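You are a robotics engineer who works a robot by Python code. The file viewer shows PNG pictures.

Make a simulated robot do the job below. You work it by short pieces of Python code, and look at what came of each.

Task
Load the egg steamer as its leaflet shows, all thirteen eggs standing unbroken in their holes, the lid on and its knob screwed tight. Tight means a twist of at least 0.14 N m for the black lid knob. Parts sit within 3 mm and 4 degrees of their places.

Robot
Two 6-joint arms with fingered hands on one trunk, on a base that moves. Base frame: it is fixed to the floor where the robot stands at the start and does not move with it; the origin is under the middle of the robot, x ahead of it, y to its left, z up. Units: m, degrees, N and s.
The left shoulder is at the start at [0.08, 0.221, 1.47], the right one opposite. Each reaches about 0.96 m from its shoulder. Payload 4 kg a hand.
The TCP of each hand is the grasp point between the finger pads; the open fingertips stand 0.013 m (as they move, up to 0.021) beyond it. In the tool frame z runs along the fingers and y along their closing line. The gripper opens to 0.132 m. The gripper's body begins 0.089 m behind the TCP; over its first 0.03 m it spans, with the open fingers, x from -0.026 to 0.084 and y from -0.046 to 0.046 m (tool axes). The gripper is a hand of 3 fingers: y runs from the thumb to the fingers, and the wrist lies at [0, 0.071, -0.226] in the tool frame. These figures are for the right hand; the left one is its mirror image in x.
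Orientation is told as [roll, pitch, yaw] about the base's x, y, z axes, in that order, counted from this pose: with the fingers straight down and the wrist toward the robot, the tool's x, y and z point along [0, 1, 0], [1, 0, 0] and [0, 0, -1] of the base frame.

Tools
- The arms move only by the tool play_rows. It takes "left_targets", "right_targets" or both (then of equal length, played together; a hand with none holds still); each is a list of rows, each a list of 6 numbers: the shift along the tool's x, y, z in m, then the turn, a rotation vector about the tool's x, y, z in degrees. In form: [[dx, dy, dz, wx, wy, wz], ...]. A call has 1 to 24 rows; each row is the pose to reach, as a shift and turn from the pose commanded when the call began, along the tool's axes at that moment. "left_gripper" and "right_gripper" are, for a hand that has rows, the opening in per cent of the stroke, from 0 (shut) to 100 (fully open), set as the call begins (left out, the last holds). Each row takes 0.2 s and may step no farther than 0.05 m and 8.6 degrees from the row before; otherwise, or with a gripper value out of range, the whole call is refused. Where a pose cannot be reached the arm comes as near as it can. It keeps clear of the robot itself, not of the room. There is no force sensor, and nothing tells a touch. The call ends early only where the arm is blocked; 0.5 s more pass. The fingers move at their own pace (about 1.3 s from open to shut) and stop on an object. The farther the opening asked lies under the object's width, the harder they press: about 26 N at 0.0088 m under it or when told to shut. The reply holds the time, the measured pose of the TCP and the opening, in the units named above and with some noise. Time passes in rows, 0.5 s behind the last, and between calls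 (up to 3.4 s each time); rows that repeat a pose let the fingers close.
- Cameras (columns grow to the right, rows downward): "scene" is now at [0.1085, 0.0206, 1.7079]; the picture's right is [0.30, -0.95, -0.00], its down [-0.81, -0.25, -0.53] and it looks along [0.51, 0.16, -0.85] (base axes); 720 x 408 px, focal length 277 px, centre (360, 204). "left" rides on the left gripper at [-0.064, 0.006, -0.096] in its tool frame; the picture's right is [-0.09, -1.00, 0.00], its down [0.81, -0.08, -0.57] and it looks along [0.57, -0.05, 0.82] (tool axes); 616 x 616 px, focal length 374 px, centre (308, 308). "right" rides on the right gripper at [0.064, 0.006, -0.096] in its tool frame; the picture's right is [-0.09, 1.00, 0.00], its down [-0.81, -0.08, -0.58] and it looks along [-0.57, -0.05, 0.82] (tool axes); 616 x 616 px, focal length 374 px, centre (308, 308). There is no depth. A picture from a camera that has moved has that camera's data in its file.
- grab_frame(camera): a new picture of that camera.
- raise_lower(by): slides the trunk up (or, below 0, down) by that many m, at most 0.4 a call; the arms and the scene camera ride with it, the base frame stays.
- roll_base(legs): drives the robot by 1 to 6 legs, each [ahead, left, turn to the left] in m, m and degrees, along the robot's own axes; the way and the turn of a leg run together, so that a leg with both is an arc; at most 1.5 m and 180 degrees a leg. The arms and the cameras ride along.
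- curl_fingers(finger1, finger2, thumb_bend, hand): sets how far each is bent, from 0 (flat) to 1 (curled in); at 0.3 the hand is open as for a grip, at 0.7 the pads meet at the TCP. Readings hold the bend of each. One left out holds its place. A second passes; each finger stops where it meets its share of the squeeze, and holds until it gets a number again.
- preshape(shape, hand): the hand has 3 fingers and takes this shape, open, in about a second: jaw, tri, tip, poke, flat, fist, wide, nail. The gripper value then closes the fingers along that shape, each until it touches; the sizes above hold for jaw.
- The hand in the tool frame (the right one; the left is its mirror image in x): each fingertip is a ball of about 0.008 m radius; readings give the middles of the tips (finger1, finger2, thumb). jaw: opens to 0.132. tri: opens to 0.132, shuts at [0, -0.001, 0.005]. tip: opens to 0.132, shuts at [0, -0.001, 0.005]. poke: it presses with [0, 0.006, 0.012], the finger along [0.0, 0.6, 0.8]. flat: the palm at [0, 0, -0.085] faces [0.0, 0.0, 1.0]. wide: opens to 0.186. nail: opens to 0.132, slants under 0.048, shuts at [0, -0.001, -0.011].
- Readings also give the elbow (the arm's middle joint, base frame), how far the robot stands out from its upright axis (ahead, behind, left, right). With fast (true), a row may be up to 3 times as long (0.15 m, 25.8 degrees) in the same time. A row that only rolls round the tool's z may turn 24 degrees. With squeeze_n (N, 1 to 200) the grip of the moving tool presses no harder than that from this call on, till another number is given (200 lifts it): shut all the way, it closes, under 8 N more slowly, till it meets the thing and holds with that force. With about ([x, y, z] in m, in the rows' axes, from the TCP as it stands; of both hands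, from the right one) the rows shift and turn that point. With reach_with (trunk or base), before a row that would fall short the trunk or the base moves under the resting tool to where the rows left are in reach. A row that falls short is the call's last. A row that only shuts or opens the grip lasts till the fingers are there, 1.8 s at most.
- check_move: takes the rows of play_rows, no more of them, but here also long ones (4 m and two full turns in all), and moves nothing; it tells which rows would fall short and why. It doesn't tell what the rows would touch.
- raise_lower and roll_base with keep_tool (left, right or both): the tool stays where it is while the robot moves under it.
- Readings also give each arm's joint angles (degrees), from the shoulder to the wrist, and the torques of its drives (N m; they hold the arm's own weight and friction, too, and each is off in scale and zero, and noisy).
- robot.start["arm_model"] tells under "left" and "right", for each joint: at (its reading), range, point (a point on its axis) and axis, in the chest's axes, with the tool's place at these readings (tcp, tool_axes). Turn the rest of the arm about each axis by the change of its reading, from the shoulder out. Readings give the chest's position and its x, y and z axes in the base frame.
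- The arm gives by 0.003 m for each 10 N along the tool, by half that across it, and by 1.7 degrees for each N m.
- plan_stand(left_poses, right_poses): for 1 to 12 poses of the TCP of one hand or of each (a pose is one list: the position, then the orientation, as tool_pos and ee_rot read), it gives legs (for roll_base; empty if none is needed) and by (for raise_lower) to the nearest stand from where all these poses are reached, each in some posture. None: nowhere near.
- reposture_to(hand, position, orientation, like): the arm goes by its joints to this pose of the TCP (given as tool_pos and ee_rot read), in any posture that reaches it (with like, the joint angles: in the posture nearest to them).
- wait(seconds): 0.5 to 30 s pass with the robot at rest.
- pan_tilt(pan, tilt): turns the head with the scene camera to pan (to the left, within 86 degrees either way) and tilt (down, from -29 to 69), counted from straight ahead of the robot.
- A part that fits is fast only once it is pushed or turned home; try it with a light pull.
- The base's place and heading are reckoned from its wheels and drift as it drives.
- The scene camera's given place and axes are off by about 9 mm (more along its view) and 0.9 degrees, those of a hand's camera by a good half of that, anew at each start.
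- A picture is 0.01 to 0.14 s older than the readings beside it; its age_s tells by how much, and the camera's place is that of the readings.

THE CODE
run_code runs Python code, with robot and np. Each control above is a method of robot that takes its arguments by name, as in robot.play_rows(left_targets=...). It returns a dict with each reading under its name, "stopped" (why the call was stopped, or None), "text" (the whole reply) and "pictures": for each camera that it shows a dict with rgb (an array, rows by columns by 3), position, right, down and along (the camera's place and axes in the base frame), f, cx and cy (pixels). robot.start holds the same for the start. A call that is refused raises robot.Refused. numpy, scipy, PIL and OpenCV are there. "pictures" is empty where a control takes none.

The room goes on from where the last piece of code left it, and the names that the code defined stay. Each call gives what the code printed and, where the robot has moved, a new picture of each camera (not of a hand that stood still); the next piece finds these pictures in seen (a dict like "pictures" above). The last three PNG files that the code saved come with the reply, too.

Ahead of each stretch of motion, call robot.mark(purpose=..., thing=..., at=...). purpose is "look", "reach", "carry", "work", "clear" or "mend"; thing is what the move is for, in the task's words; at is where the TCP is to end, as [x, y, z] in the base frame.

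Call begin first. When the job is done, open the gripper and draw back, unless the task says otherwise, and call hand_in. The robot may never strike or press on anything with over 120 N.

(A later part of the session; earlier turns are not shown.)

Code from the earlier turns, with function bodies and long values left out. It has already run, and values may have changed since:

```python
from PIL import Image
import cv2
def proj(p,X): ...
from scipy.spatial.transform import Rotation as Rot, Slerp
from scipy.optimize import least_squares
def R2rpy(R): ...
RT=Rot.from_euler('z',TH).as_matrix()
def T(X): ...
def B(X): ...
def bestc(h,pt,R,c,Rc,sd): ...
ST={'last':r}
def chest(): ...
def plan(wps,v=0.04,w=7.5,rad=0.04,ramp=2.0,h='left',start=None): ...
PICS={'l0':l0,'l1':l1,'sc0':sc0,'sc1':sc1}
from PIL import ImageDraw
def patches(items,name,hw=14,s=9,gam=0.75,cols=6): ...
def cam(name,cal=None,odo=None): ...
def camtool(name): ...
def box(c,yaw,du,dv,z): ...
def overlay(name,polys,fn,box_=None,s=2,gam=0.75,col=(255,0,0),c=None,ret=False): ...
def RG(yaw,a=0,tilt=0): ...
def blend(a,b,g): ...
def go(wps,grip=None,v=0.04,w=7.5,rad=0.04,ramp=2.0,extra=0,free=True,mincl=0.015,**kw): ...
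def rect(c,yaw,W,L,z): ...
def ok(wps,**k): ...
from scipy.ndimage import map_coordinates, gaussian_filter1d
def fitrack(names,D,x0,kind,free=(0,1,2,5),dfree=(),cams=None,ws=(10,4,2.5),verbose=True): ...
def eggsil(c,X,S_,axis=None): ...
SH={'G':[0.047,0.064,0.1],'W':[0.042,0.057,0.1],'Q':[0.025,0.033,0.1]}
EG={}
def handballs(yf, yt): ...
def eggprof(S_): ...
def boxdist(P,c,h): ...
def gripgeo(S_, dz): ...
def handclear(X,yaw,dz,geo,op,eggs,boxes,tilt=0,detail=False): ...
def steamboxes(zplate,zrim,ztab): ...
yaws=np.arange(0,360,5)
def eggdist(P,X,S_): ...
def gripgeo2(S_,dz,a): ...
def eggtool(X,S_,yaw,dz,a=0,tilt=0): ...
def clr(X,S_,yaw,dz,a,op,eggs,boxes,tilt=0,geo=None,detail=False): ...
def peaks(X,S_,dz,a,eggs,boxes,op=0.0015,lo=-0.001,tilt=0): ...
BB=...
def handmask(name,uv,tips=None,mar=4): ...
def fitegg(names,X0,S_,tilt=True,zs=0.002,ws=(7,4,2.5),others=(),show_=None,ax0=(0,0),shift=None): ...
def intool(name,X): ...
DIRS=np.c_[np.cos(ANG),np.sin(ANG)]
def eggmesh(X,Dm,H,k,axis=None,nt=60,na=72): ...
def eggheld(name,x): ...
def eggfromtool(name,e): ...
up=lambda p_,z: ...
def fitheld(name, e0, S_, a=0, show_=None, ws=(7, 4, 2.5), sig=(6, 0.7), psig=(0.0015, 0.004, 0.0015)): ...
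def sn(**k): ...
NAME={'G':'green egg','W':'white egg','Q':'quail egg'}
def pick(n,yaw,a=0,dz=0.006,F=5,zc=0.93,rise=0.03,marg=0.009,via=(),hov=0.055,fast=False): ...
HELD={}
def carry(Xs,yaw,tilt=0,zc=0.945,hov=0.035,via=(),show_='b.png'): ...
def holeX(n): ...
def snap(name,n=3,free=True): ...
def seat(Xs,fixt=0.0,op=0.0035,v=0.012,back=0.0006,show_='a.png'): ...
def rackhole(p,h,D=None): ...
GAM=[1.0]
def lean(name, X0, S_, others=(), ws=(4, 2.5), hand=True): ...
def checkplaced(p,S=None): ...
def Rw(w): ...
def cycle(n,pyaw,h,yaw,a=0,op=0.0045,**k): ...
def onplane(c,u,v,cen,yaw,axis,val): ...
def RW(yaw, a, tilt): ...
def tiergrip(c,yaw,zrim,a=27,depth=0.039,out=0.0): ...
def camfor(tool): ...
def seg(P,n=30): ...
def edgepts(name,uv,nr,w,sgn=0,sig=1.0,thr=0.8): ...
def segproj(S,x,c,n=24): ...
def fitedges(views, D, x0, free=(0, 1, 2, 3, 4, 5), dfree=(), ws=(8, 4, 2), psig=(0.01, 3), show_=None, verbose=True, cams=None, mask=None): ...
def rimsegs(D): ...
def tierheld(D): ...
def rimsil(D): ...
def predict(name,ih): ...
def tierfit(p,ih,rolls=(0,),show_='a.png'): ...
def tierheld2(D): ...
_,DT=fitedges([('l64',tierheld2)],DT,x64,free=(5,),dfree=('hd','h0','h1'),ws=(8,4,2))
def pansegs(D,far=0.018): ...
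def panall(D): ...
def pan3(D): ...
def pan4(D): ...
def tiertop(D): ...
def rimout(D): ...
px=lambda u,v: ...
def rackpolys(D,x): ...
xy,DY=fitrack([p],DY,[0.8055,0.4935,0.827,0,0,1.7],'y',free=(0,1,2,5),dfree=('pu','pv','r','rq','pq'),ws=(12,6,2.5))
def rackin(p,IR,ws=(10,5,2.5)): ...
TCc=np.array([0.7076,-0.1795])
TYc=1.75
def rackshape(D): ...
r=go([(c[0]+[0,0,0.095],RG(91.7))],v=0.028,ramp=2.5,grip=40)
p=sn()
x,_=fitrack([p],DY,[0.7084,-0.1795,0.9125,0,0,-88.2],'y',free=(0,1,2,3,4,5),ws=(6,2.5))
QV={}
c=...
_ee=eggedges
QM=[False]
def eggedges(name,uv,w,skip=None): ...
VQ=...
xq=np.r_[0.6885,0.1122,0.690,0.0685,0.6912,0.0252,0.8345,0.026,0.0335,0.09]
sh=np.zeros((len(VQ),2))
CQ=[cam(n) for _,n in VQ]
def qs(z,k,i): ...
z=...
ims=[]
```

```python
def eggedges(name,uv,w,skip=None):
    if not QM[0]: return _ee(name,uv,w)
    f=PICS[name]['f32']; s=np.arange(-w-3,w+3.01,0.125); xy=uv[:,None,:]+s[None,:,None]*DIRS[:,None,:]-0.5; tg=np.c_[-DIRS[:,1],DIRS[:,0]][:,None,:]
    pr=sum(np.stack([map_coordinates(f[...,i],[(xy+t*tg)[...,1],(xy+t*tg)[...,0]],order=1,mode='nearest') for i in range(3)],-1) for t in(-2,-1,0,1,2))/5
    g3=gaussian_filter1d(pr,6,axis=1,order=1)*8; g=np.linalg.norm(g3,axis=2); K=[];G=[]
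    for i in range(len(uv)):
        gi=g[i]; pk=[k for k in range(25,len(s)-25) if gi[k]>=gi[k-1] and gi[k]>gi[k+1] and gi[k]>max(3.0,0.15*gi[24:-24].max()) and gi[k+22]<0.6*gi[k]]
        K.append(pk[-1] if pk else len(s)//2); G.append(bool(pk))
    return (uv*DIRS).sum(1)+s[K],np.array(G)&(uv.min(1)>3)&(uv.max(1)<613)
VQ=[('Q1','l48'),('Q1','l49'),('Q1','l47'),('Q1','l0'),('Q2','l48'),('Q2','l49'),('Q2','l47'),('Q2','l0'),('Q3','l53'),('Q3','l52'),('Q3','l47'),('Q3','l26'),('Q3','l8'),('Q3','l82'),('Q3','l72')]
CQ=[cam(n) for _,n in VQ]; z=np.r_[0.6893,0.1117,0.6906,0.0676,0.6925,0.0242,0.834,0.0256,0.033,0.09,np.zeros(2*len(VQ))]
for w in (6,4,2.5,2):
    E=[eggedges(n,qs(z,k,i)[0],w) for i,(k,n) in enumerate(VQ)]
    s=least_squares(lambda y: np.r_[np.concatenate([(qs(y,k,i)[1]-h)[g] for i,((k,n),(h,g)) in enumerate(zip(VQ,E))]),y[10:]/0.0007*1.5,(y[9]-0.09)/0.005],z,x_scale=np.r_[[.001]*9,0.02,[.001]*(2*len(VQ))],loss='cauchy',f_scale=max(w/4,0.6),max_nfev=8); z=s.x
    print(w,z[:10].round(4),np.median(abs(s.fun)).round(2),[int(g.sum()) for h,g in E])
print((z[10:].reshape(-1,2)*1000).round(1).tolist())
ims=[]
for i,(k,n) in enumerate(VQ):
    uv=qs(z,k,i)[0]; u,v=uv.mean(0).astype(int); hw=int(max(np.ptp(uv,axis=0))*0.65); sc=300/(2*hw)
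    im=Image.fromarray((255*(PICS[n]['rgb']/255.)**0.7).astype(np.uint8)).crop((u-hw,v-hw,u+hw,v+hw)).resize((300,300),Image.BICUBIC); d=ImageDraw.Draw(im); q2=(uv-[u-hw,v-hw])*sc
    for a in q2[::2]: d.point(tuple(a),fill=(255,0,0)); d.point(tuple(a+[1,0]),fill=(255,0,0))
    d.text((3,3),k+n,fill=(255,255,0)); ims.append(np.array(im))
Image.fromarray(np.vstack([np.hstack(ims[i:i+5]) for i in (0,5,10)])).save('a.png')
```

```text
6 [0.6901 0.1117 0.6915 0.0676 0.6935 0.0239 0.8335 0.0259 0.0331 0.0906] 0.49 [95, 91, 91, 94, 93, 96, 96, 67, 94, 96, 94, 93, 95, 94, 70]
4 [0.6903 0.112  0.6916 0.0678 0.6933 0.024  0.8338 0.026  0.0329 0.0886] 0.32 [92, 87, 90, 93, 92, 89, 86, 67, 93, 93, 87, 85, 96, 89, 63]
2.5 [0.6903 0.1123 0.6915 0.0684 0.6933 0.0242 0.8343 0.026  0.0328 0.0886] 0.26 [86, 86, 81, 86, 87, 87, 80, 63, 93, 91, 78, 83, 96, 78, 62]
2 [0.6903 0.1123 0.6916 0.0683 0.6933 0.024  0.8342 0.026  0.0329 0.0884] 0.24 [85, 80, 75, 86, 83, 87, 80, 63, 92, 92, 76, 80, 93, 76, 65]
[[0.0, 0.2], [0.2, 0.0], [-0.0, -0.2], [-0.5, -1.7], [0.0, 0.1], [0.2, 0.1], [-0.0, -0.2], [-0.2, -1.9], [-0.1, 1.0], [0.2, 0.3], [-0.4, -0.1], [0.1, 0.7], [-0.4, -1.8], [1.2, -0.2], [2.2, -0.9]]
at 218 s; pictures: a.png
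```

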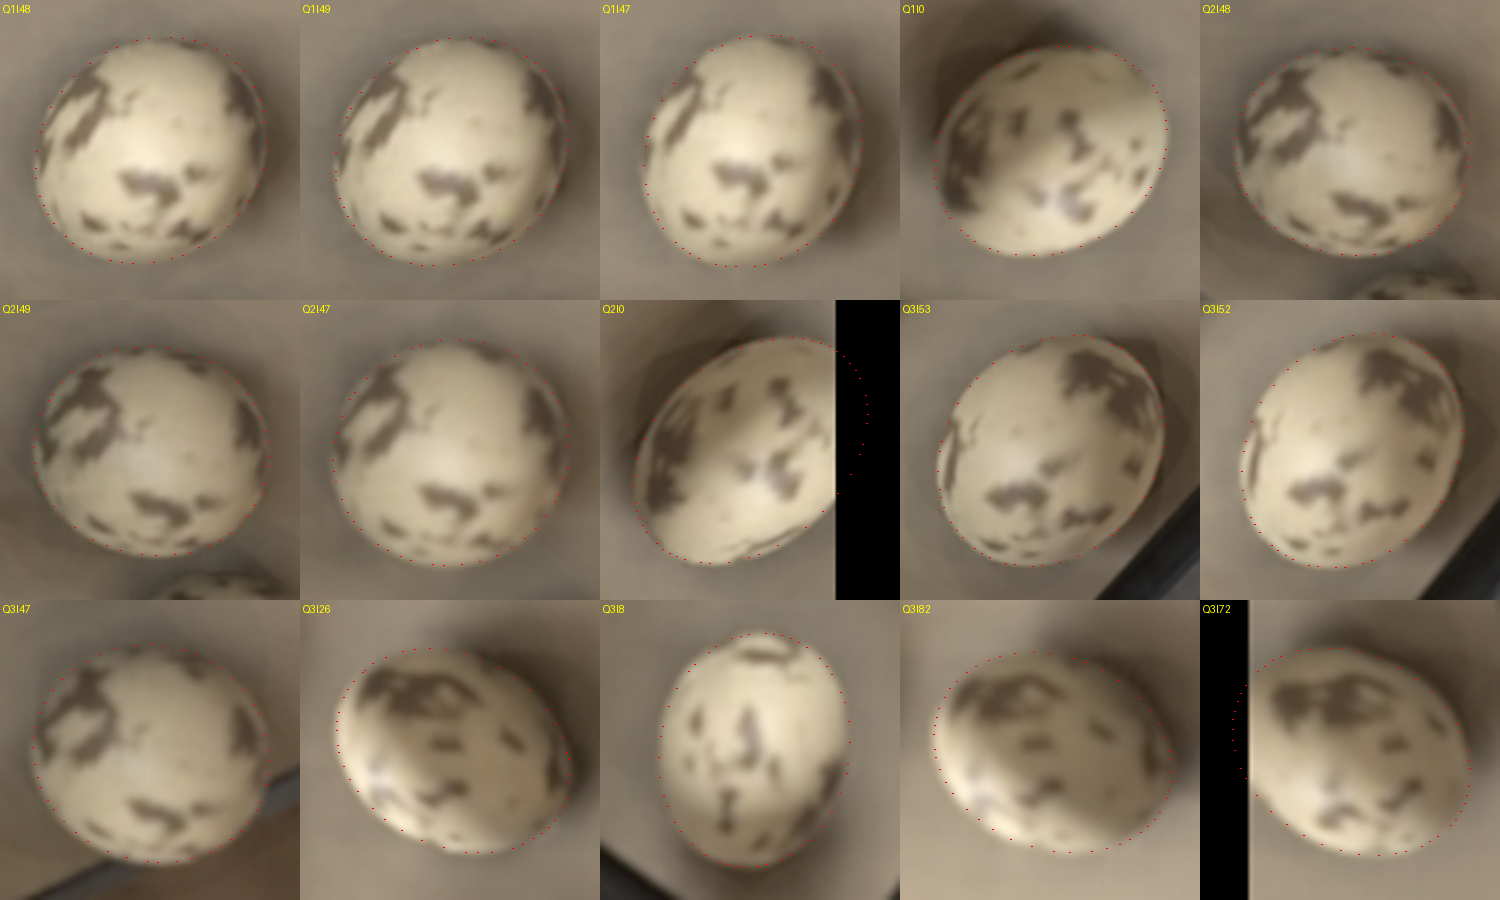

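```python
SH['Q']=[0.026,0.0329,0.089]
EG['Q1']=np.array([0.6903,0.1123,0.8342]);EG['Q2']=np.array([0.6916,0.0683,0.8342]);EG['Q3']=np.array([0.6933,0.0242,0.8342])
print(BB, yaws[:3])
YC=np.array([0.7087,-0.1785]); YY=1.8; YZ=0.9124; SEAT={'Q':0.0105,'W':0.0172}
HY={'QF':(DY['pq'],0),'QM':(0,0),'QN':(-DY['pq'],0),'WFR':(DY['pv'],-DY['pu']),'WNR':(-DY['pv'],-DY['pu']),'WFL':(DY['pv'],DY['pu']),'WNL':(-DY['pv'],DY['pu'])}
loc=lambda h:np.array([*HY[h],YZ+SEAT[h[0]]])
def steam2():
    b=[]
    for s in(-1,1): b+=[(np.array([s*0.0702,0,0.941-0.05]),np.array([0.0016,0.108,0.05])),(np.array([0,s*0.1062,0.941-0.05]),np.array([0.072,0.0016,0.05])),(np.array([0,s*0.0897,YZ+0.031-0.02]),np.array([0.0157,0.0017,0.02]))]
    return b+[(np.array([0,0,YZ-0.01]),np.array([0.07,0.1,0.01]))]
SB2=steam2(); tower=[(np.array([0.7077,-0.179,0.87]),np.array([0.075,0.125,0.071]))]
left=dict(EG)
for n in ('Q3','Q2','Q1'):
    X_=left.pop(n); E_=[(v,SH[k[0]]) for k,v in left.items()]
    print(n,{y:round(clr(X_,SH['Q'],y,0.002,0,0.0045,E_,tower)*1000,1) for y in range(50,140,10)})
done=[]
for h in ('QF','QM','QN'):
    print(h,{y:round(clr(loc(h),SH['Q'],y,0.002,0,0.002,[(loc(k),SH['Q']) for k in done],SB2[:-1])*1000,1) for y in range(50,140,10)}); done.append(h)
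for h in ('WFR','WNR','WFL','WNL'):
    E_=[(loc(k),SH[k[0]]) for k in done]
    for dz in (0.006,0.009):
        for a in (0,-10,10): print(h,dz,a,peaks(loc(h),SH['W'],dz,a,E_,SB2,op=0.002,lo=0.0))
    done.append(h)
```

```text
[(array([0.62  , 0.135 , 0.8137]), array([0.1  , 0.135, 0.01 ])), (array([0.846, 0.134, 0.85 ]), array([0.074, 0.108, 0.047]))] [ 0  5 10]
Q3 {50: np.float64(-1.2), 60: np.float64(-4.3), 70: np.float64(-6.0), 80: np.float64(-4.8), 90: np.float64(-1.2), 100: np.float64(-3.5), 110: np.float64(-5.9), 120: np.float64(-5.3), 130: np.float64(-2.6)}
Q2 {50: np.float64(-1.5), 60: np.float64(-4.5), 70: np.float64(-6.1), 80: np.float64(-4.8), 90: np.float64(-1.1), 100: np.float64(-3.7), 110: np.float64(-6.0), 120: np.float64(-5.2), 130: np.float64(-2.5)}
Q1 {50: np.float64(47.7), 60: np.float64(43.6), 70: np.float64(39.2), 80: np.float64(33.9), 90: np.float64(28.3), 100: np.float64(23.7), 110: np.float64(20.4), 120: np.float64(18.9), 130: np.float64(19.3)}
QF {50: np.float64(-10.0), 60: np.float64(-7.8), 70: np.float64(-4.3), 80: np.float64(0.8), 90: np.float64(6.5), 100: np.float64(11.0), 110: np.float64(6.8), 120: np.float64(1.8), 130: np.float64(-2.7)}
QM {50: np.float64(-0.4), 60: np.float64(2.8), 70: np.float64(6.2), 80: np.float64(10.0), 90: np.float64(13.9), 100: np.float64(17.8), 110: np.float64(18.0), 120: np.float64(13.9), 130: np.float64(9.7)}
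QN {50: np.float64(-2.7), 60: np.float64(1.8), 70: np.float64(6.2), 80: np.float64(10.0), 90: np.float64(6.5), 100: np.float64(0.8), 110: np.float64(-4.3), 120: np.float64(-7.8), 130: np.float64(-10.0)}
WFR 0.006 0 [(85, 2.1), (125, 7.2), (280, 0.8), (295, 0.7)]
WFR 0.006 -10 [(125, 2.7), (240, 1.4), (290, 6.2)]
WFR 0.006 10 [(85, 3.4), (120, 8.5)]
WFR 0.009 0 [(85, 3.8), (125, 8.3), (285, 3.1), (295, 3.2)]
WFR 0.009 -10 [(0, 1.9), (30, 0.1), (125, 4.2), (240, 3.4), (295, 6.6)]
WFR 0.009 10 [(85, 4.9), (120, 10.0)]
WNR 0.006 0 [(55, 7.2), (95, 2.1), (245, 0.7), (260, 0.8)]
WNR 0.006 -10 [(55, 2.7), (250, 6.2), (300, 1.4)]
WNR 0.006 10 [(60, 8.5), (95, 3.4)]
WNR 0.009 0 [(55, 8.3), (95, 3.8), (245, 3.2), (255, 3.1)]
WNR 0.009 -10 [(55, 4.2), (150, 0.1), (245, 6.6), (300, 3.4)]
WNR 0.009 10 [(60, 10.0), (95, 4.9)]
WFL 0.006 0 [(65, 0.7), (80, 0.8), (235, 7.2), (275, 2.1)]
WFL 0.006 -10 [(70, 6.2), (120, 1.4), (235, 2.7)]
WFL 0.006 10 [(240, 8.5), (275, 3.4)]
WFL 0.009 0 [(65, 3.2), (75, 3.1), (235, 8.3), (275, 3.8)]
WFL 0.009 -10 [(0, 1.9), (65, 6.6), (120, 3.4), (235, 4.2), (330, 0.1)]
WFL 0.009 10 [(240, 10.0), (275, 4.9)]
WNL 0.006 0 [(100, 0.8), (115, 0.7), (265, 2.1), (305, 7.2)]
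WNL 0.006 -10 [(60, 1.4), (110, 6.2), (305, 2.7)]
WNL 0.006 10 [(265, 3.4), (300, 8.5)]
WNL 0.009 0 [(105, 3.1), (115, 3.2), (265, 3.8), (305, 8.3)]
WNL 0.009 -10 [(60, 3.4), (115, 6.6), (210, 0.1), (305, 4.2)]
WNL 0.009 10 [(265, 4.9), (300, 10.0)]
at 218 s; pictures: none, as the robot has not moved
```

```python
left=dict(EG)
for n in ('Q3','Q2','Q1'):
    X_=left.pop(n); E_=[(v,SH[k[0]]) for k,v in left.items()]
    print(n,{y:round(float(clr(X_,SH['Q'],y,0.002,0,0.0045,E_,tower))*1000,1) for y in range(135,175,5)})
RzY=Rot.from_euler('z',YY,degrees=True).as_matrix()
def hole2(h,c=None,dz=0): return box(YC if c is None else c,YY,*HY[h],YZ+SEAT[h[0]]+dz)
UP={}   # eggs that stand in the yellow rack
def pathclr(Wp,width,held=None,skip=(),**k):
    path=plan(Wp,start=ST['cmd'],**dict(k,v=0.008,w=2)); Hh=handballs(width/2+0.008,width/2+0.009)
    Hh=np.r_[Hh,[[x,y,-0.105,0.018] for x in(-0.068,-0.04,0,0.012) for y in(-0.03,0,0.03)]]
    if held is not None: Hh=np.r_[Hh,[[*(held[0]+[0,0,s*(held[1][1]-held[1][0])/2]),held[1][0]/2] for s in(-1,1)]]
    out={}
    for p_,R in path:
        P=T(Hh[:,:3]@R.T+p_); Pl=(P-np.r_[TCc+[0.0005,0.0005],0])@RzY
        d={'steamer':min((boxdist(Pl,c_,h_)-Hh[:,3]).min() for c_,h_ in SB2[:-1]+[(np.array([0,0.115,0.925]),np.array([0.022,0.009,0.005]))])}
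        for k_,X_ in list(EG.items())+list(UP.items()):
            if k_ not in skip: d[k_]=(eggdist(P,X_,SH[k_[0]])-Hh[:,3]).min()
        for k_ in d: out[k_]=min(out.get(k_,9),d[k_])
    print('  path clear mm',{k_:round(float(v)*1000,1) for k_,v in out.items() if v<0.03}); return min(out.values())
def pick2(n,yaw,a=0,dz=0.006,F=5,zc=1.0,marg=0.009,hov=0.05,side=(0,0,0),dry=False):
    S_=SH[n[0]]; QM[0]=n[0]=='Q'; tp,R,wd=eggtool(EG[n],S_,yaw,dz,a); es=R.T@(B(EG[n])-tp)+[-0.0005,0.0005,0]; c=ST['cmd']; t_=T(tp); c_=T(c[0])
    f=min(1,(0.0-c_[1])/(t_[1]-c_[1])+0.15); mid=blend(c,(tp,R),max(f,0.8)); s0=c[0]+c[1]@np.array(side)
    Wp=([(up(s0,c[0][2]+0.004),c[1])] if any(side) else [])+([(up(s0,zc),c[1])] if c[0][2]<zc-0.01 else [])+[(up(mid[0],0.985 if t_[1]<0.09 else 0.955),mid[1]),(tp+[0,0,hov+0.02],R),(tp+[0,0,hov],R)]
    kw=dict(v=0.045,rad=0.03); cl=pathclr(Wp,ST['last']['left_width'],skip=(HELD.get('h'),),rad=0.03); assert ok(Wp,**kw) and cl>0.001
    if dry: return
    robot.mark(purpose='reach',thing=NAME[n[0]],at=list(map(float,tp)))
    r=go(Wp,ramp=2.5,**kw); assert not r.get('stopped')
    p=sn(); x=fitegg([p],EG[n],S_,tilt=False,zs=0.0005,ws=(5,3,2.5),others=[(EG[o],SH[o[0]]) for o in EG if o!=n])
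    X_=EG[n].copy(); assert np.linalg.norm(x[:3]-X_)<0.004; X_[:2]=x[:2]
    d=B(X_-eggfromtool(p,es)); c=ST['cmd']
    r=go([(c[0]+[d[0],d[1],-0.02],R),(c[0]+d,R)],v=0.018,rad=0.01,grip=(wd+marg)/0.132*100); assert not r.get('stopped')
    p=sn(); x0=fitheld(p,es,S_,a,show_='a.png'); d=R@(x0[:3]-es); d[2]=0; assert np.linalg.norm(d)<0.003
    c=ST['cmd']; r=go([(c[0]+d*0.9,c[1])],grip=0,extra=2,free=False,squeeze_n=F,ramp=1)
    p2=sn(free=False); x1=fitheld(p2,es,S_,a,show_='b.png'); print('  width',r['left_width'],'expected',round(wd-0.0035,4))
    assert abs(r['left_width']-(wd-0.0035))<0.004
    HELD.clear(); HELD.update(n=n,S=S_,a=a,e=x1[:3],ref=x0[3:],wd=wd,X=EG.pop(n),es=es,p0=p,x0=x0,p1=p2); return x1
def carry2(h,yaw,zc=0.995,hov=0.013,show_='b.png'):
    Xs=hole2(h); R=RG(yaw+YY,HELD['a']); tp=B(Xs)-R@HELD['e']; c=ST['cmd']; c_=T(c[0]); t_=T(tp)
    f=max(0,(c_[1]-0.035)/(c_[1]-t_[1])); mid=blend(c,(tp,R),f)
    Wp=([(up(c[0],0.925),c[1])] if f>0.05 else [])+[(up(mid[0],zc),mid[1]),(up(tp,zc),R),(tp+[0,0,hov],R)]
    cl=pathclr(Wp,ST['last']['left_width']+0.003,(HELD['e'],HELD['S']),rad=0.03); assert ok(Wp,v=0.04,rad=0.03) and cl>0.0025
    robot.mark(purpose='carry',thing=NAME[HELD['n'][0]],at=list(map(float,tp)))
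    r=go(Wp,v=0.04,rad=0.03,ramp=3); assert not r.get('stopped')
    p=sn(); xe=fitheld(p,HELD['e'],HELD['S'],HELD['a'],show_=show_); print('  tilt since pick',(xe[3:]-HELD['ref']).round(1),'width',r['left_width'])
    HELD.update(p=p,xe=xe,h=h); return p,xe
pick2('Q3',152,dz=0.002,F=3,dry=True)
```

```text
Q3 {135: -1.0, 140: 0.9, 145: 2.7, 150: 4.5, 155: 6.4, 160: 8.4, 165: 10.4, 170: 12.5}
Q2 {135: -0.9, 140: 0.9, 145: 2.8, 150: 4.6, 155: 6.5, 160: 8.5, 165: 10.6, 170: 12.7}
Q1 {135: 20.2, 140: 21.7, 145: 20.7, 150: 19.5, 155: 18.9, 160: 18.8, 165: 19.2, 170: 20.0}
  path clear mm {}
at 218 s; pictures: scene
```

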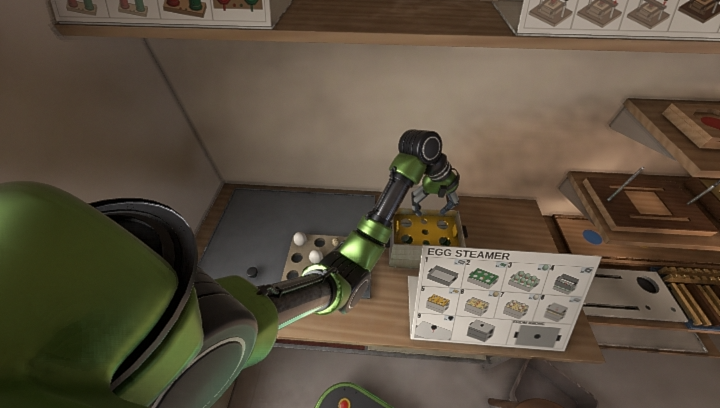

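```python
cc,Rc=chest(); q0=ST['last']['left_joint angles']
qq={y:bestc('left',EG['Q3']+[0,0,0.007],RG(y),cc,Rc,[q0]) for y in (146,150,154)}
for y in qq: print(y,qq[y][0].round(0),round(qq[y][1],2))
assert abs(qq[150][0][6])<168
x1=pick2('Q3',150,dz=0.002,F=3)
```

```text
146 [  8.   4.   0. 100.  14. -66. 158.] 0.0
150 [  8.   4.   0. 100.  11. -65. 163.] 0.0
154 [  7.   3.   0. 100.   8. -65. 168.] 0.0
  path clear mm {}
rows 13 err 0.0 leaflet clear 0.099 jump 6 qend [  8.   6.   0. 107.  10. -74. 165.] min [ -7.   6.   0.  93.  10. -99. 135.] max [  8.  32.   0. 115.  33. -74. 167.]
t 220.9 TCP(table) [0.6938 0.0212 0.8922] rpy(table) [  0.2   0.1 149.8] w 0.0528 q [7.8, 5.0, 0.0, 107.3, 10.8, -73.6, 164.5] chest z 1.394
  meas-cmd mm [-1.1 -2.1  1.2] deg [-0.22  0.01 -0.2 ] tips [[-0.0118, 0.0338, 0.0048], [0.0125, 0.0341, 0.0045], [0.0, -0.0353, 0.0037]] tq [-0.97, 9.9, -0.43, 6.31, 0.2, 0.53, -0.06]
  egg [0.6931 0.0241 0.8344] tilt [-0.  0.] sd [0.1 0.1 0.3] [0. 0.] n 77 mad 0.32
rows 5 err 0.0 leaflet clear 0.155 jump 3 qend [  8.   4.   0. 100.  11. -66. 163.] min [  8.   4.   0. 100.  11. -73. 163.] max [  8.   6.   0. 106.  11. -66. 165.]
t 222.4 TCP(table) [0.6957 0.0232 0.8403] rpy(table) [  0.2   0.2 149.8] w 0.0299 q [7.9, 3.7, 0.0, 100.2, 11.5, -65.3, 162.7] chest z 1.3941
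  meas-cmd mm [-0.1  0.4 -0.1] deg [-0.27 -0.07 -0.2 ] tips [[-0.0119, 0.0233, 0.0053], [0.0121, 0.0234, 0.0054], [-0.0001, -0.0241, 0.0042]] tq [-0.87, 8.95, -0.24, 6.2, 0.25, 0.42, -0.06]
  egg in tool mm [-0.7  3.2  5.7] tilt [-2.2  0.3] n 77 mad 0.18
rows 4 err 0.0 leaflet clear 0.158 jump 1 qend [  8.   4.   0. 100.  11. -66. 163.] min [  8.   4.   0. 100.  11. -66. 163.] max [  8.   4.   0. 100.  11. -66. 163.]
t 223.6 TCP(table) [0.6949 0.024  0.8397] rpy(table) [  0.1   0.2 149.8] w 0.0181 q [8.0, 3.6, 0.0, 100.4, 11.6, -65.3, 162.6] chest z 1.394
  meas-cmd mm [-0.3  0.6 -0.7] deg [-0.12 -0.1  -0.15] tips [[-0.0118, 0.0176, 0.0055], [0.0122, 0.0181, 0.0056], [0.0, -0.0175, 0.0042]] tq [-0.62, 8.85, -0.43, 5.9, 0.03, 0.19, -0.07]
  egg in tool mm [-0.4  2.3  6.3] tilt [-0.3  0. ] n 42 mad 0.11
  width 0.0181 expected 0.0185
at 224 s; pictures: scene, left, a.png, b.png
```

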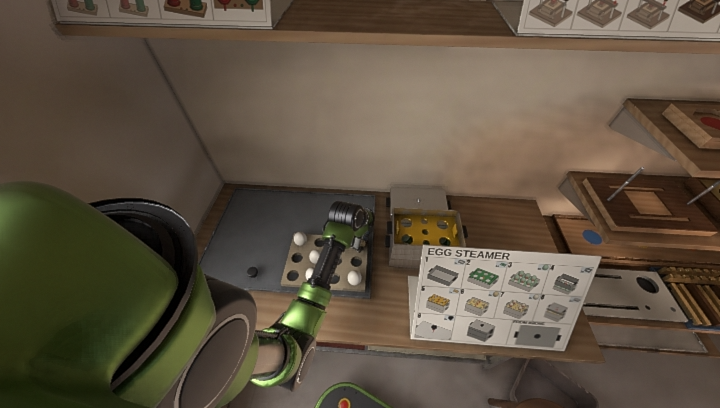

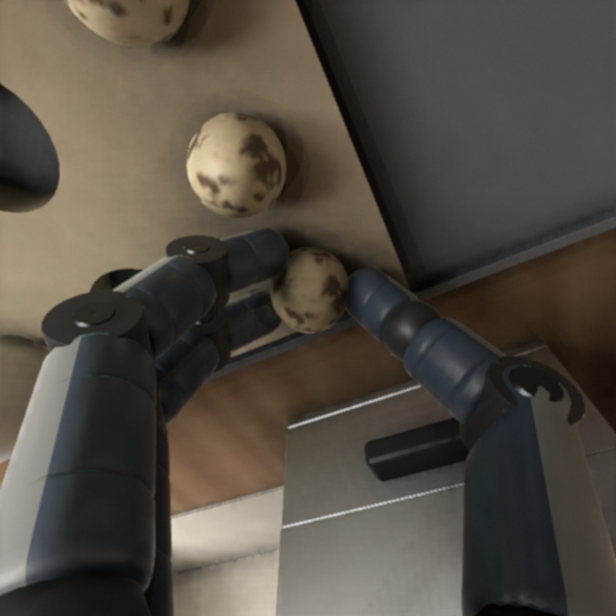

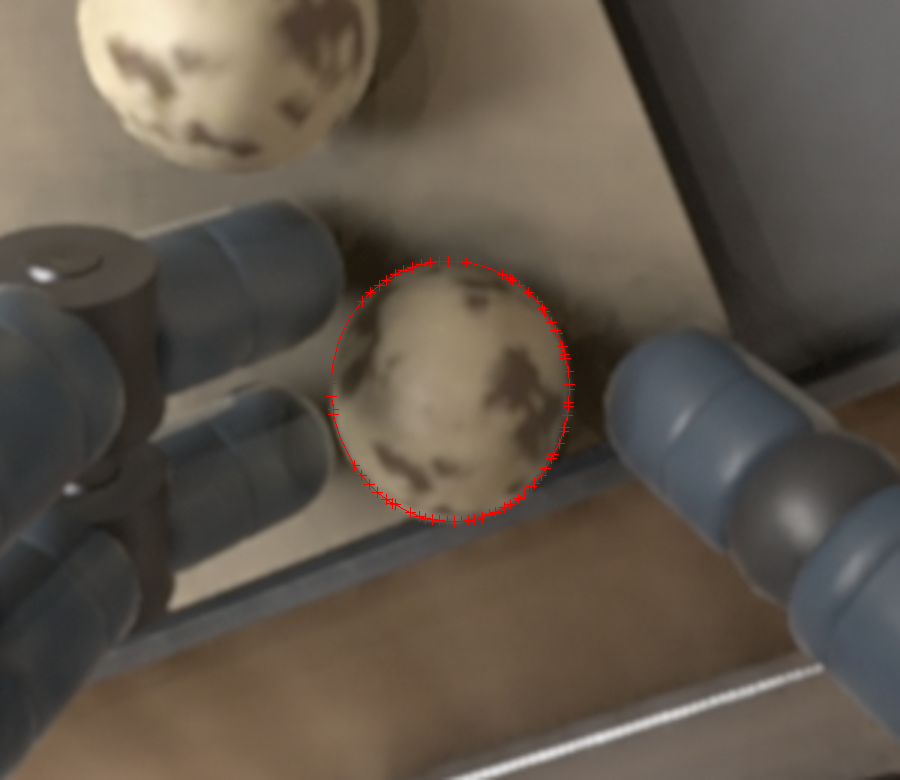

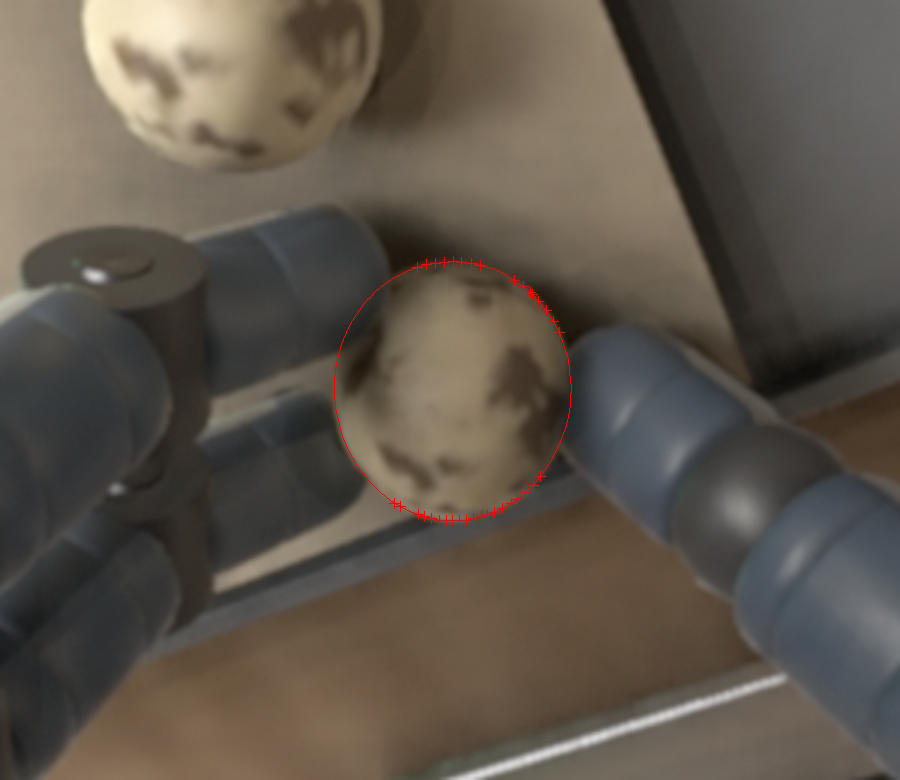

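```python
from scipy.ndimage import gaussian_filter
def texfeat(name,uvsil):
    f=PICS[name]['f32']; Lg=np.log(f[...,1]+6); m=np.zeros(Lg.shape,np.uint8); cv2.fillConvexPoly(m,np.round(uvsil-0.5).astype(np.int32),1); m=cv2.erode(m,np.ones((5,5),np.uint8)).astype(float)
    sg=np.ptp(uvsil,axis=0).mean()/14; return gaussian_filter(Lg,0.8)-gaussian_filter(Lg*m,sg)/(gaussian_filter(m,sg)+1e-6)
_th_=np.arccos(np.linspace(0.995,-0.6,44)); _P=[]
for t in _th_:
    for a in np.linspace(0,2*np.pi,max(6,int(80*np.sin(t))),endpoint=False): r_=SH['Q'][0]/2*np.sin(t)*(1-SH['Q'][2]*np.cos(t)); _P.append([r_*np.cos(a),r_*np.sin(a),SH['Q'][1]/2*np.cos(t)])
QP=np.array(_P); QN_=QP/np.array([SH['Q'][0],SH['Q'][0],SH['Q'][1]])**2; QN_/=np.linalg.norm(QN_,axis=1)[:,None]
samp=lambda F,uv: map_coordinates(F,[uv[:,1]-0.5,uv[:,0]-0.5],order=1,mode='nearest')
def facing(name,c,X,R,lim=0.45):
    P=QP@R.T+X; v=c['position']-P; v/=np.linalg.norm(v,axis=1)[:,None]; uv=proj(c,P)
    return ((QN_@R.T*v).sum(1)>lim)&~handmask(name,uv,mar=2)&(uv.min(1)>2)&(uv.max(1)<614)
def qtrack(ref,Xref,name,X0,yaw0,verbose=True,lab=''):
    # lean of a quail egg from its speckles and outline; ref shows it upright at Xref
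    QM[0]=True; cr=cam(ref); c=cam(name); Fr=samp(texfeat(ref,eggsil(cr,Xref,SH['Q'])[0]),proj(cr,QP+Xref)); gr=facing(ref,cr,Xref,np.eye(3)); M0=eggmesh(np.zeros(3),*SH['Q'],nt=40,na=56)
    Rm=lambda y: Rot.from_rotvec(np.radians([y[3],y[4],0])).as_matrix()@Rot.from_euler('z',y[5],degrees=True).as_matrix()
    def sil(y): uv=proj(c,M0@Rm(y).T+y[:3]); d=uv@DIRS.T; return uv[d.argmax(0)],d.max(0)
    x=np.r_[X0,0,0,yaw0,1.0]
    for it,w in enumerate((6,3,2.5,2)):
        uv,_=sil(x); h,g=eggedges(name,uv,w); g&=~handmask(name,uv); F=texfeat(name,uv); k=gr&facing(name,c,x[:3],Rm(x)); wt=0 if it==0 else 5.0
        f=lambda y: np.r_[(sil(y)[1]-h)[g],wt*(samp(F,proj(c,QP[k]@Rm(y).T+y[:3]))-y[6]*Fr[k]),(y[:3]-X0)/0.003*0.5,y[3:5]/(15 if it else 1)*0.5,(y[5]-yaw0)/10*0.5,(y[6]-1)*5]
        s=least_squares(f,x,x_scale=[.001]*3+[2,2,2,0.1],loss='cauchy',f_scale=0.7,max_nfev=15,diff_step=None); x=s.x
    cc_=np.corrcoef(samp(F,proj(c,QP[k]@Rm(x).T+x[:3])),Fr[k])[0,1]
    if verbose: print('  ',lab,'at',x[:3].round(4),'lean about u,v',x[3:5].round(1),'yaw',x[5].round(1),'corr',cc_.round(2),'n',int(g.sum()),int(k.sum()))
    return x
def upright(name,X0): QM[0]=True; return fitegg([name],X0,SH['Q'],tilt=False,zs=0.002,ws=(4,2.5))[:3]
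toolyaw=lambda name: R2rpy(RT.T@PICS[name]['tool'][1])[2]
HELD['Xref']=upright(HELD['p0'],eggfromtool(HELD['p0'],HELD['x0'][:3]))
qtrack(HELD['p0'],HELD['Xref'],HELD['p1'],eggfromtool(HELD['p1'],HELD['e']),0,lab='gripped')
qtrack('l53',upright('l53',HELD['X']),HELD['p0'],HELD['Xref'],0,lab='check vs l53')
p,xe=carry2('QF',100)
xq=qtrack(HELD['p0'],HELD['Xref'],p,eggfromtool(p,xe[:3]),toolyaw(p)-toolyaw(HELD['p0']),lab='carried')
xr,_=fitrack([p],DY,[*YC,YZ,0,0,YY-90],'y',free=(0,1,2,5),ws=(5,3,2.5)); overlay(p,rackpolys(DY,xr),'a.png',s=2)
```

```text
egg [0.6937 0.0252 0.835 ] tilt [0. 0.] sd [0.  0.1 0.1] [0. 0.] n 74 mad 0.19
   gripped at [0.6929 0.0259 0.8351] lean about u,v [-0.5  0.5] yaw 0.1 corr 0.98 n 41 514
  egg [0.6932 0.025  0.8342] tilt [-0.  0.] sd [0.  0.  0.1] [0. 0.] n 93 mad 0.16
   check vs l53 at [0.6937 0.0251 0.8349] lean about u,v [-0.3  1. ] yaw -0.4 corr 0.9 n 70 378
  path clear mm {'steamer': 10.3, 'Q2': 5.1}
rows 14 err 0.0 leaflet clear 0.079 jump 7 qend [ -7.  31.   0.  78.  30. -82. 133.] min [ -7.   4.   0.  78.  10. -90. 133.] max [  8.  33.   0. 116.  30. -67. 167.]
t 227.0 TCP(table) [ 0.7493 -0.1818  0.9437] rpy(table) [ -0.2  -0.3 101.9] w 0.0179 q [-6.7, 30.6, 0.0, 79.2, 29.3, -82.3, 133.7] chest z 1.3936
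  meas-cmd mm [-0.5 -2.3  1.5] deg [ 0.33 -0.13  0.1 ] tips [[-0.0118, 0.0176, 0.0055], [0.0122, 0.0181, 0.0056], [0.0, -0.0175, 0.0042]] tq [-0.35, 18.03, -0.29, 6.49, 0.48, 0.44, -0.09]
  egg in tool mm [0.2 2.6 7.2] tilt [3.1 0. ] n 40 mad 0.21
  tilt since pick [ 5.4 -0.3] width 0.0179
   carried at [ 0.7487 -0.1774  0.9365] lean about u,v [0.6 1.1] yaw -48.1 corr 0.87 n 43 512
rack [  0.7091  -0.1769   0.9137   0.       0.     -88.5018] {} n 106 mad 0.57
at 227 s; pictures: scene, left, b.png, a.png
```

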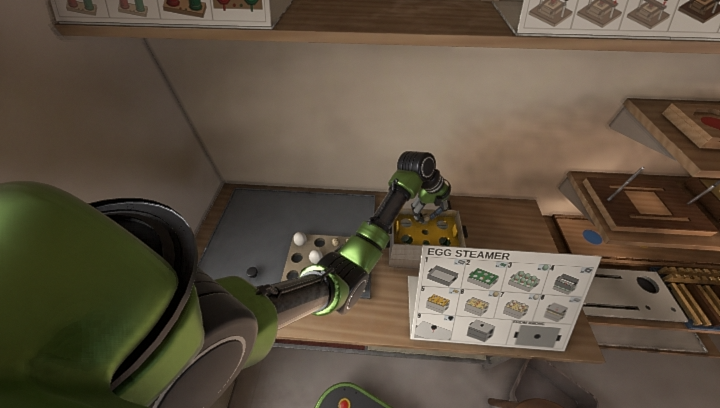

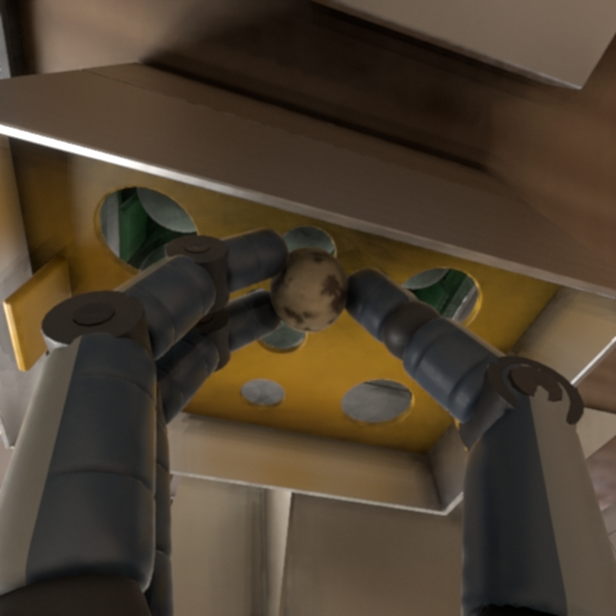

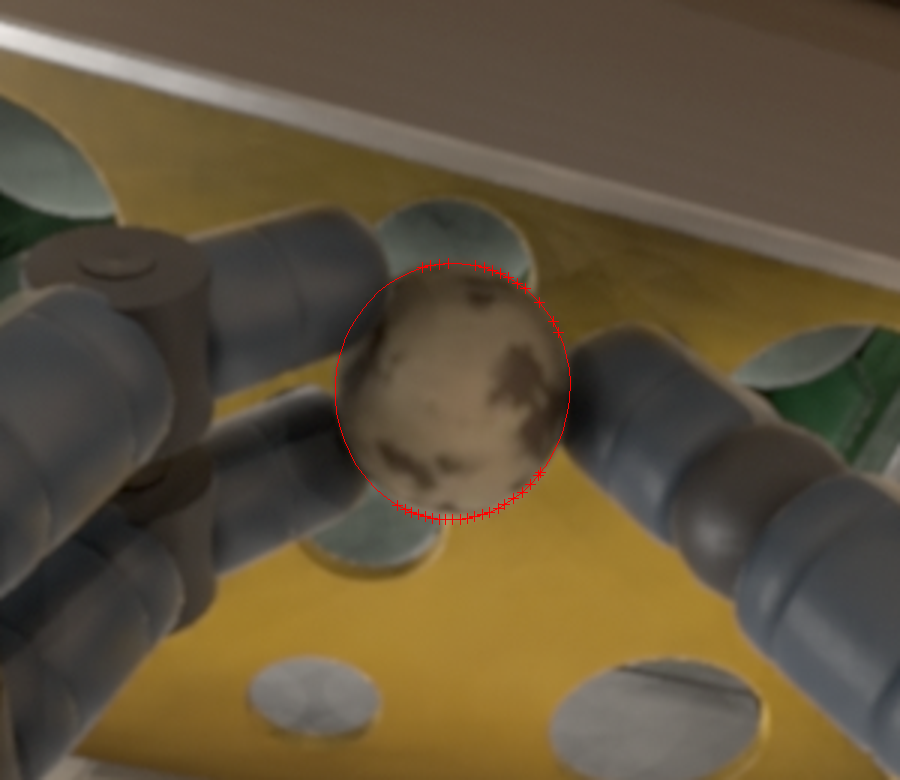

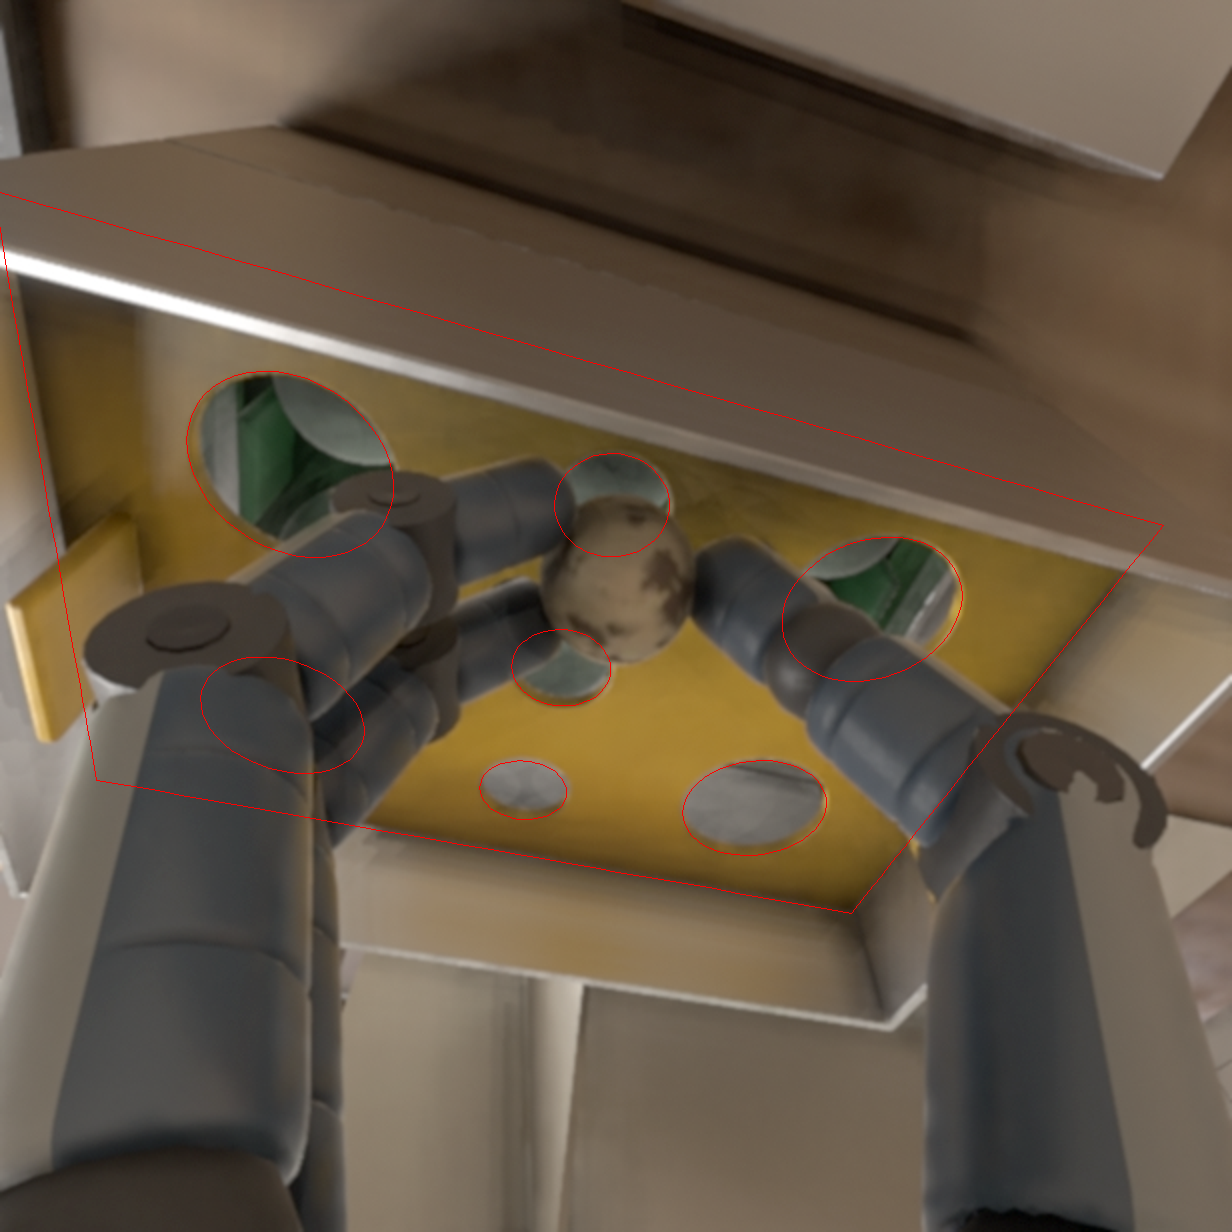

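```python
def heldnow(p):
    # place of the held egg; its depth along the line of sight is fixed by the two fingers (tool x)
    if HELD['n'][0]=='Q':
        xq=qtrack(HELD['p0'],HELD['Xref'],p,eggfromtool(p,HELD['e']),toolyaw(p)-toolyaw(HELD['p0']),lab='held'); e=intool(p,xq[:3]); ln=xq[3:5]
    else:
        xe=fitheld(p,HELD['e'],HELD['S'],HELD['a']); e=xe[:3]; ln=xe[3:]
    o=camtool(p)['position']; e=o+(e-o)*(-0.0004-o[0])/(e[0]-o[0]); return e,ln
def toseat(p,h,press=0.001):
    e,ln=heldnow(p); xr,_=fitrack([p],DY,[*YC,YZ,0,0,YY-90],'y',free=(0,1,2),ws=(5,3,2.5),verbose=False)
    assert np.linalg.norm(xr[:2]-YC)<0.003 and abs(xr[2]-YZ)<0.0025,xr
    Xs=box(xr[:2],YY,*HY[h],(xr[2]*0.6+YZ*0.4)+SEAT[h[0]]-press); d=Xs-eggfromtool(p,e)
    print('  rack',xr[:3].round(4),'egg in tool',(e*1000).round(1),'to seat mm',(d*1000).round(1)); assert np.hypot(d[0],d[1])<0.005
    return d,ln,e,Xs
d,ln,e,Xs=toseat(p,'QF'); c=ST['cmd']
r=go([(c[0]+B([d[0],d[1],-0.004]),c[1]),(c[0]+B(d)+[0,0,0.0045],c[1])],v=0.006,rad=0.003,free=False)
p=sn(); d,ln,e,Xs=toseat(p,'QF')
```

```text
held at [ 0.7487 -0.1774  0.9365] lean about u,v [0.5 1.1] yaw -48.1 corr 0.88 n 43 511
  rack [ 0.709  -0.1771  0.9135] egg in tool [-0.4  2.6  6.2] to seat mm [  1.2   1.5 -14.2]
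rows 4 err 0.0 leaflet clear 0.077 jump 1 qend [ -6.  31.   0.  77.  30. -81. 133.] min [ -7.  31.   0.  77.  30. -82. 133.] max [ -6.  31.   0.  78.  30. -81. 133.]
t 228.2 TCP(table) [ 0.7507 -0.1779  0.9312] rpy(table) [ -0.1  -0.3 101.9] w 0.0179 q [-6.5, 30.3, 0.0, 77.9, 29.5, -81.0, 132.7] chest z 1.3936
  meas-cmd mm [-0.2  0.6 -1.6] deg [ 0.23 -0.    0.07] tips [[-0.0118, 0.0176, 0.0055], [0.0122, 0.0181, 0.0056], [0.0, -0.0175, 0.0042]] tq [-0.33, 17.91, -0.37, 6.45, 0.52, 0.43, -0.07]
   held at [ 0.7524 -0.174   0.9281] lean about u,v [ 3.1 -1.6] yaw -48.2 corr 0.74 n 35 496
  rack [ 0.7088 -0.1767  0.9129] egg in tool [-0.4  2.9  7.6] to seat mm [-0.3 -0.7 -2.4]
at 228 s; pictures: scene, left
```

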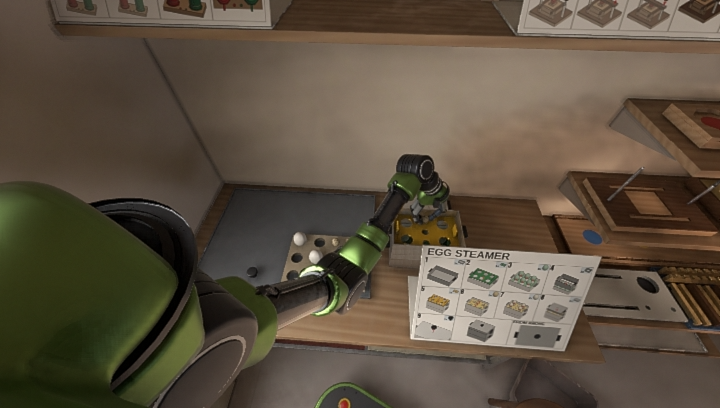

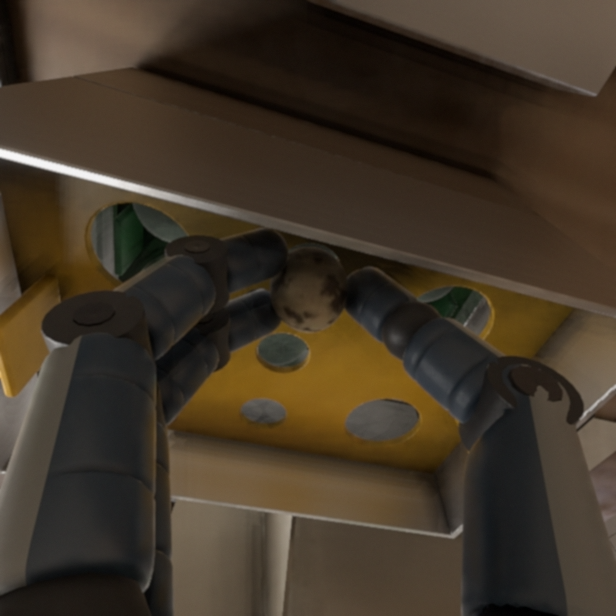

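```python
def speckshift(a,b,e):
    ct=camtool(a); uv=eggsil(ct,e,SH['Q'],(180,0))[0]; Fa=texfeat(a,uv); Fb=texfeat(b,uv); cen=uv.mean(0); rr=np.ptp(uv,axis=0).mean()/2*0.72
    g=np.array([(i,j) for i in np.arange(-rr,rr) for j in np.arange(-rr,rr) if i*i+j*j<rr*rr])+cen; fa=samp(Fa,g)
    s=least_squares(lambda y: samp(Fb,g+y[:2])-y[2]*fa,[0.1,0.1,1.0],diff_step=1e-2); return s.x[:2].round(2),round(np.corrcoef(samp(Fb,g+s.x[:2]),fa)[0,1],2)
e_h=np.array([-0.0004,0.0026,0.0062])
print(speckshift(HELD['p'],p,e_h),speckshift(HELD['p1'],HELD['p'],e_h))
d=Xs-eggfromtool(p,e_h); print((d*1000).round(1))
overlay(p,[],'a.png',box_=(220,200,400,380),s=5,gam=0.5)
```

```text
(array([0.12, 0.07]), np.float64(0.92)) (array([-0.57, -0.39]), np.float64(0.92))
[-0.3 -0.4 -3.7]
at 228 s; pictures: a.png
```

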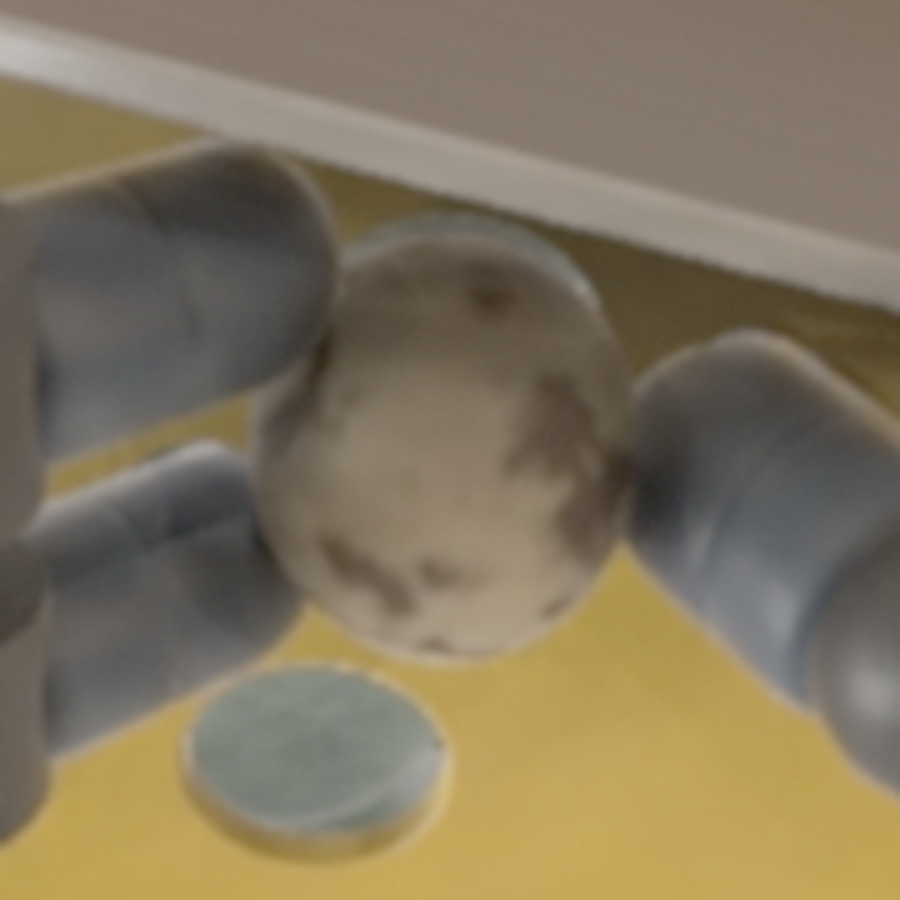

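```python
def setdown(d,h,op=0.0045,back=0.0004):
    c=ST['cmd']; r=go([(c[0]+B(d),c[1])],v=0.004,free=False,mincl=0.012,ramp=1.5); assert not r.get('stopped')
    pa=sn(free=False)
    robot.mark(purpose='clear',thing=NAME[HELD['n'][0]],at=list(map(float,ST['cmd'][0]+[0,0,0.07])))
    c=ST['cmd']; r=go([(c[0]+c[1]@[0,back,0],c[1])],grip=(HELD['wd']+op)/0.132*100,free=False,ramp=1,mincl=0.012)
    return pa,sn()
pa,pb=setdown(d*[0.7,0.7,1],'QF')
print('seated shift',speckshift(p,pa,e_h),'released',speckshift(p,pb,e_h))
xq=qtrack(HELD['p0'],HELD['Xref'],pb,eggfromtool(pb,e_h),toolyaw(pb)-toolyaw(HELD['p0']),lab='stands'); print(Xs,(intool(pb,xq[:3])*1000).round(1))
overlay(pb,[],'a.png',box_=(220,200,400,380),s=5,gam=0.5)
```

```text
rows 3 err 0.0 leaflet clear 0.076 jump 1 qend [ -7.  31.   0.  77.  30. -81. 133.] min [ -7.  31.   0.  77.  30. -81. 133.] max [ -6.  31.   0.  77.  30. -81. 133.]
t 229.1 TCP(table) [ 0.7507 -0.1776  0.9302] rpy(table) [ -0.2  -0.1 101.8] w 0.018 q [-6.4, 30.2, 0.0, 77.6, 29.7, -80.5, 132.4] chest z 1.3941
  meas-cmd mm [0.1 1.2 1.1] deg [ 0.06 -0.14 -0.03] tips [[-0.0118, 0.0176, 0.0055], [0.0122, 0.0181, 0.0056], [0.0, -0.0175, 0.0042]] tq [0.43, 15.76, -0.23, 5.31, 0.08, 0.23, -0.12]
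rows 2 err 0.0 leaflet clear 0.077 jump 1 qend [ -7.  31.   0.  76.  30. -80. 132.] min [ -7.  31.   0.  76.  30. -80. 132.] max [ -7.  31.   0.  76.  30. -80. 132.]
t 230.8 TCP(table) [ 0.7507 -0.178   0.9289] rpy(table) [ -0.2  -0.1 101.9] w 0.0255 q [-6.4, 30.2, 0.0, 77.6, 29.7, -80.5, 132.4] chest z 1.3941
  meas-cmd mm [ 0.1  0.4 -0.2] deg [ 0.06 -0.14  0.07] tips [[-0.0125, 0.022, 0.0044], [0.0118, 0.0224, 0.0059], [-0.0003, -0.0226, 0.0041]] tq [-0.68, 14.81, -0.35, 5.07, 0.4, 0.17, -0.04]
seated shift (array([-0.26,  0.16]), np.float64(0.96)) released (array([-0.48,  4.41]), np.float64(0.88))
   stands at [ 0.7499 -0.176   0.9226] lean about u,v [-0.7 -4.2] yaw -45.9 corr 0.81 n 64 600
[ 0.75   -0.1754  0.9222] [0.2 1.9 6.6]
at 231 s; pictures: scene, left, a.png
```

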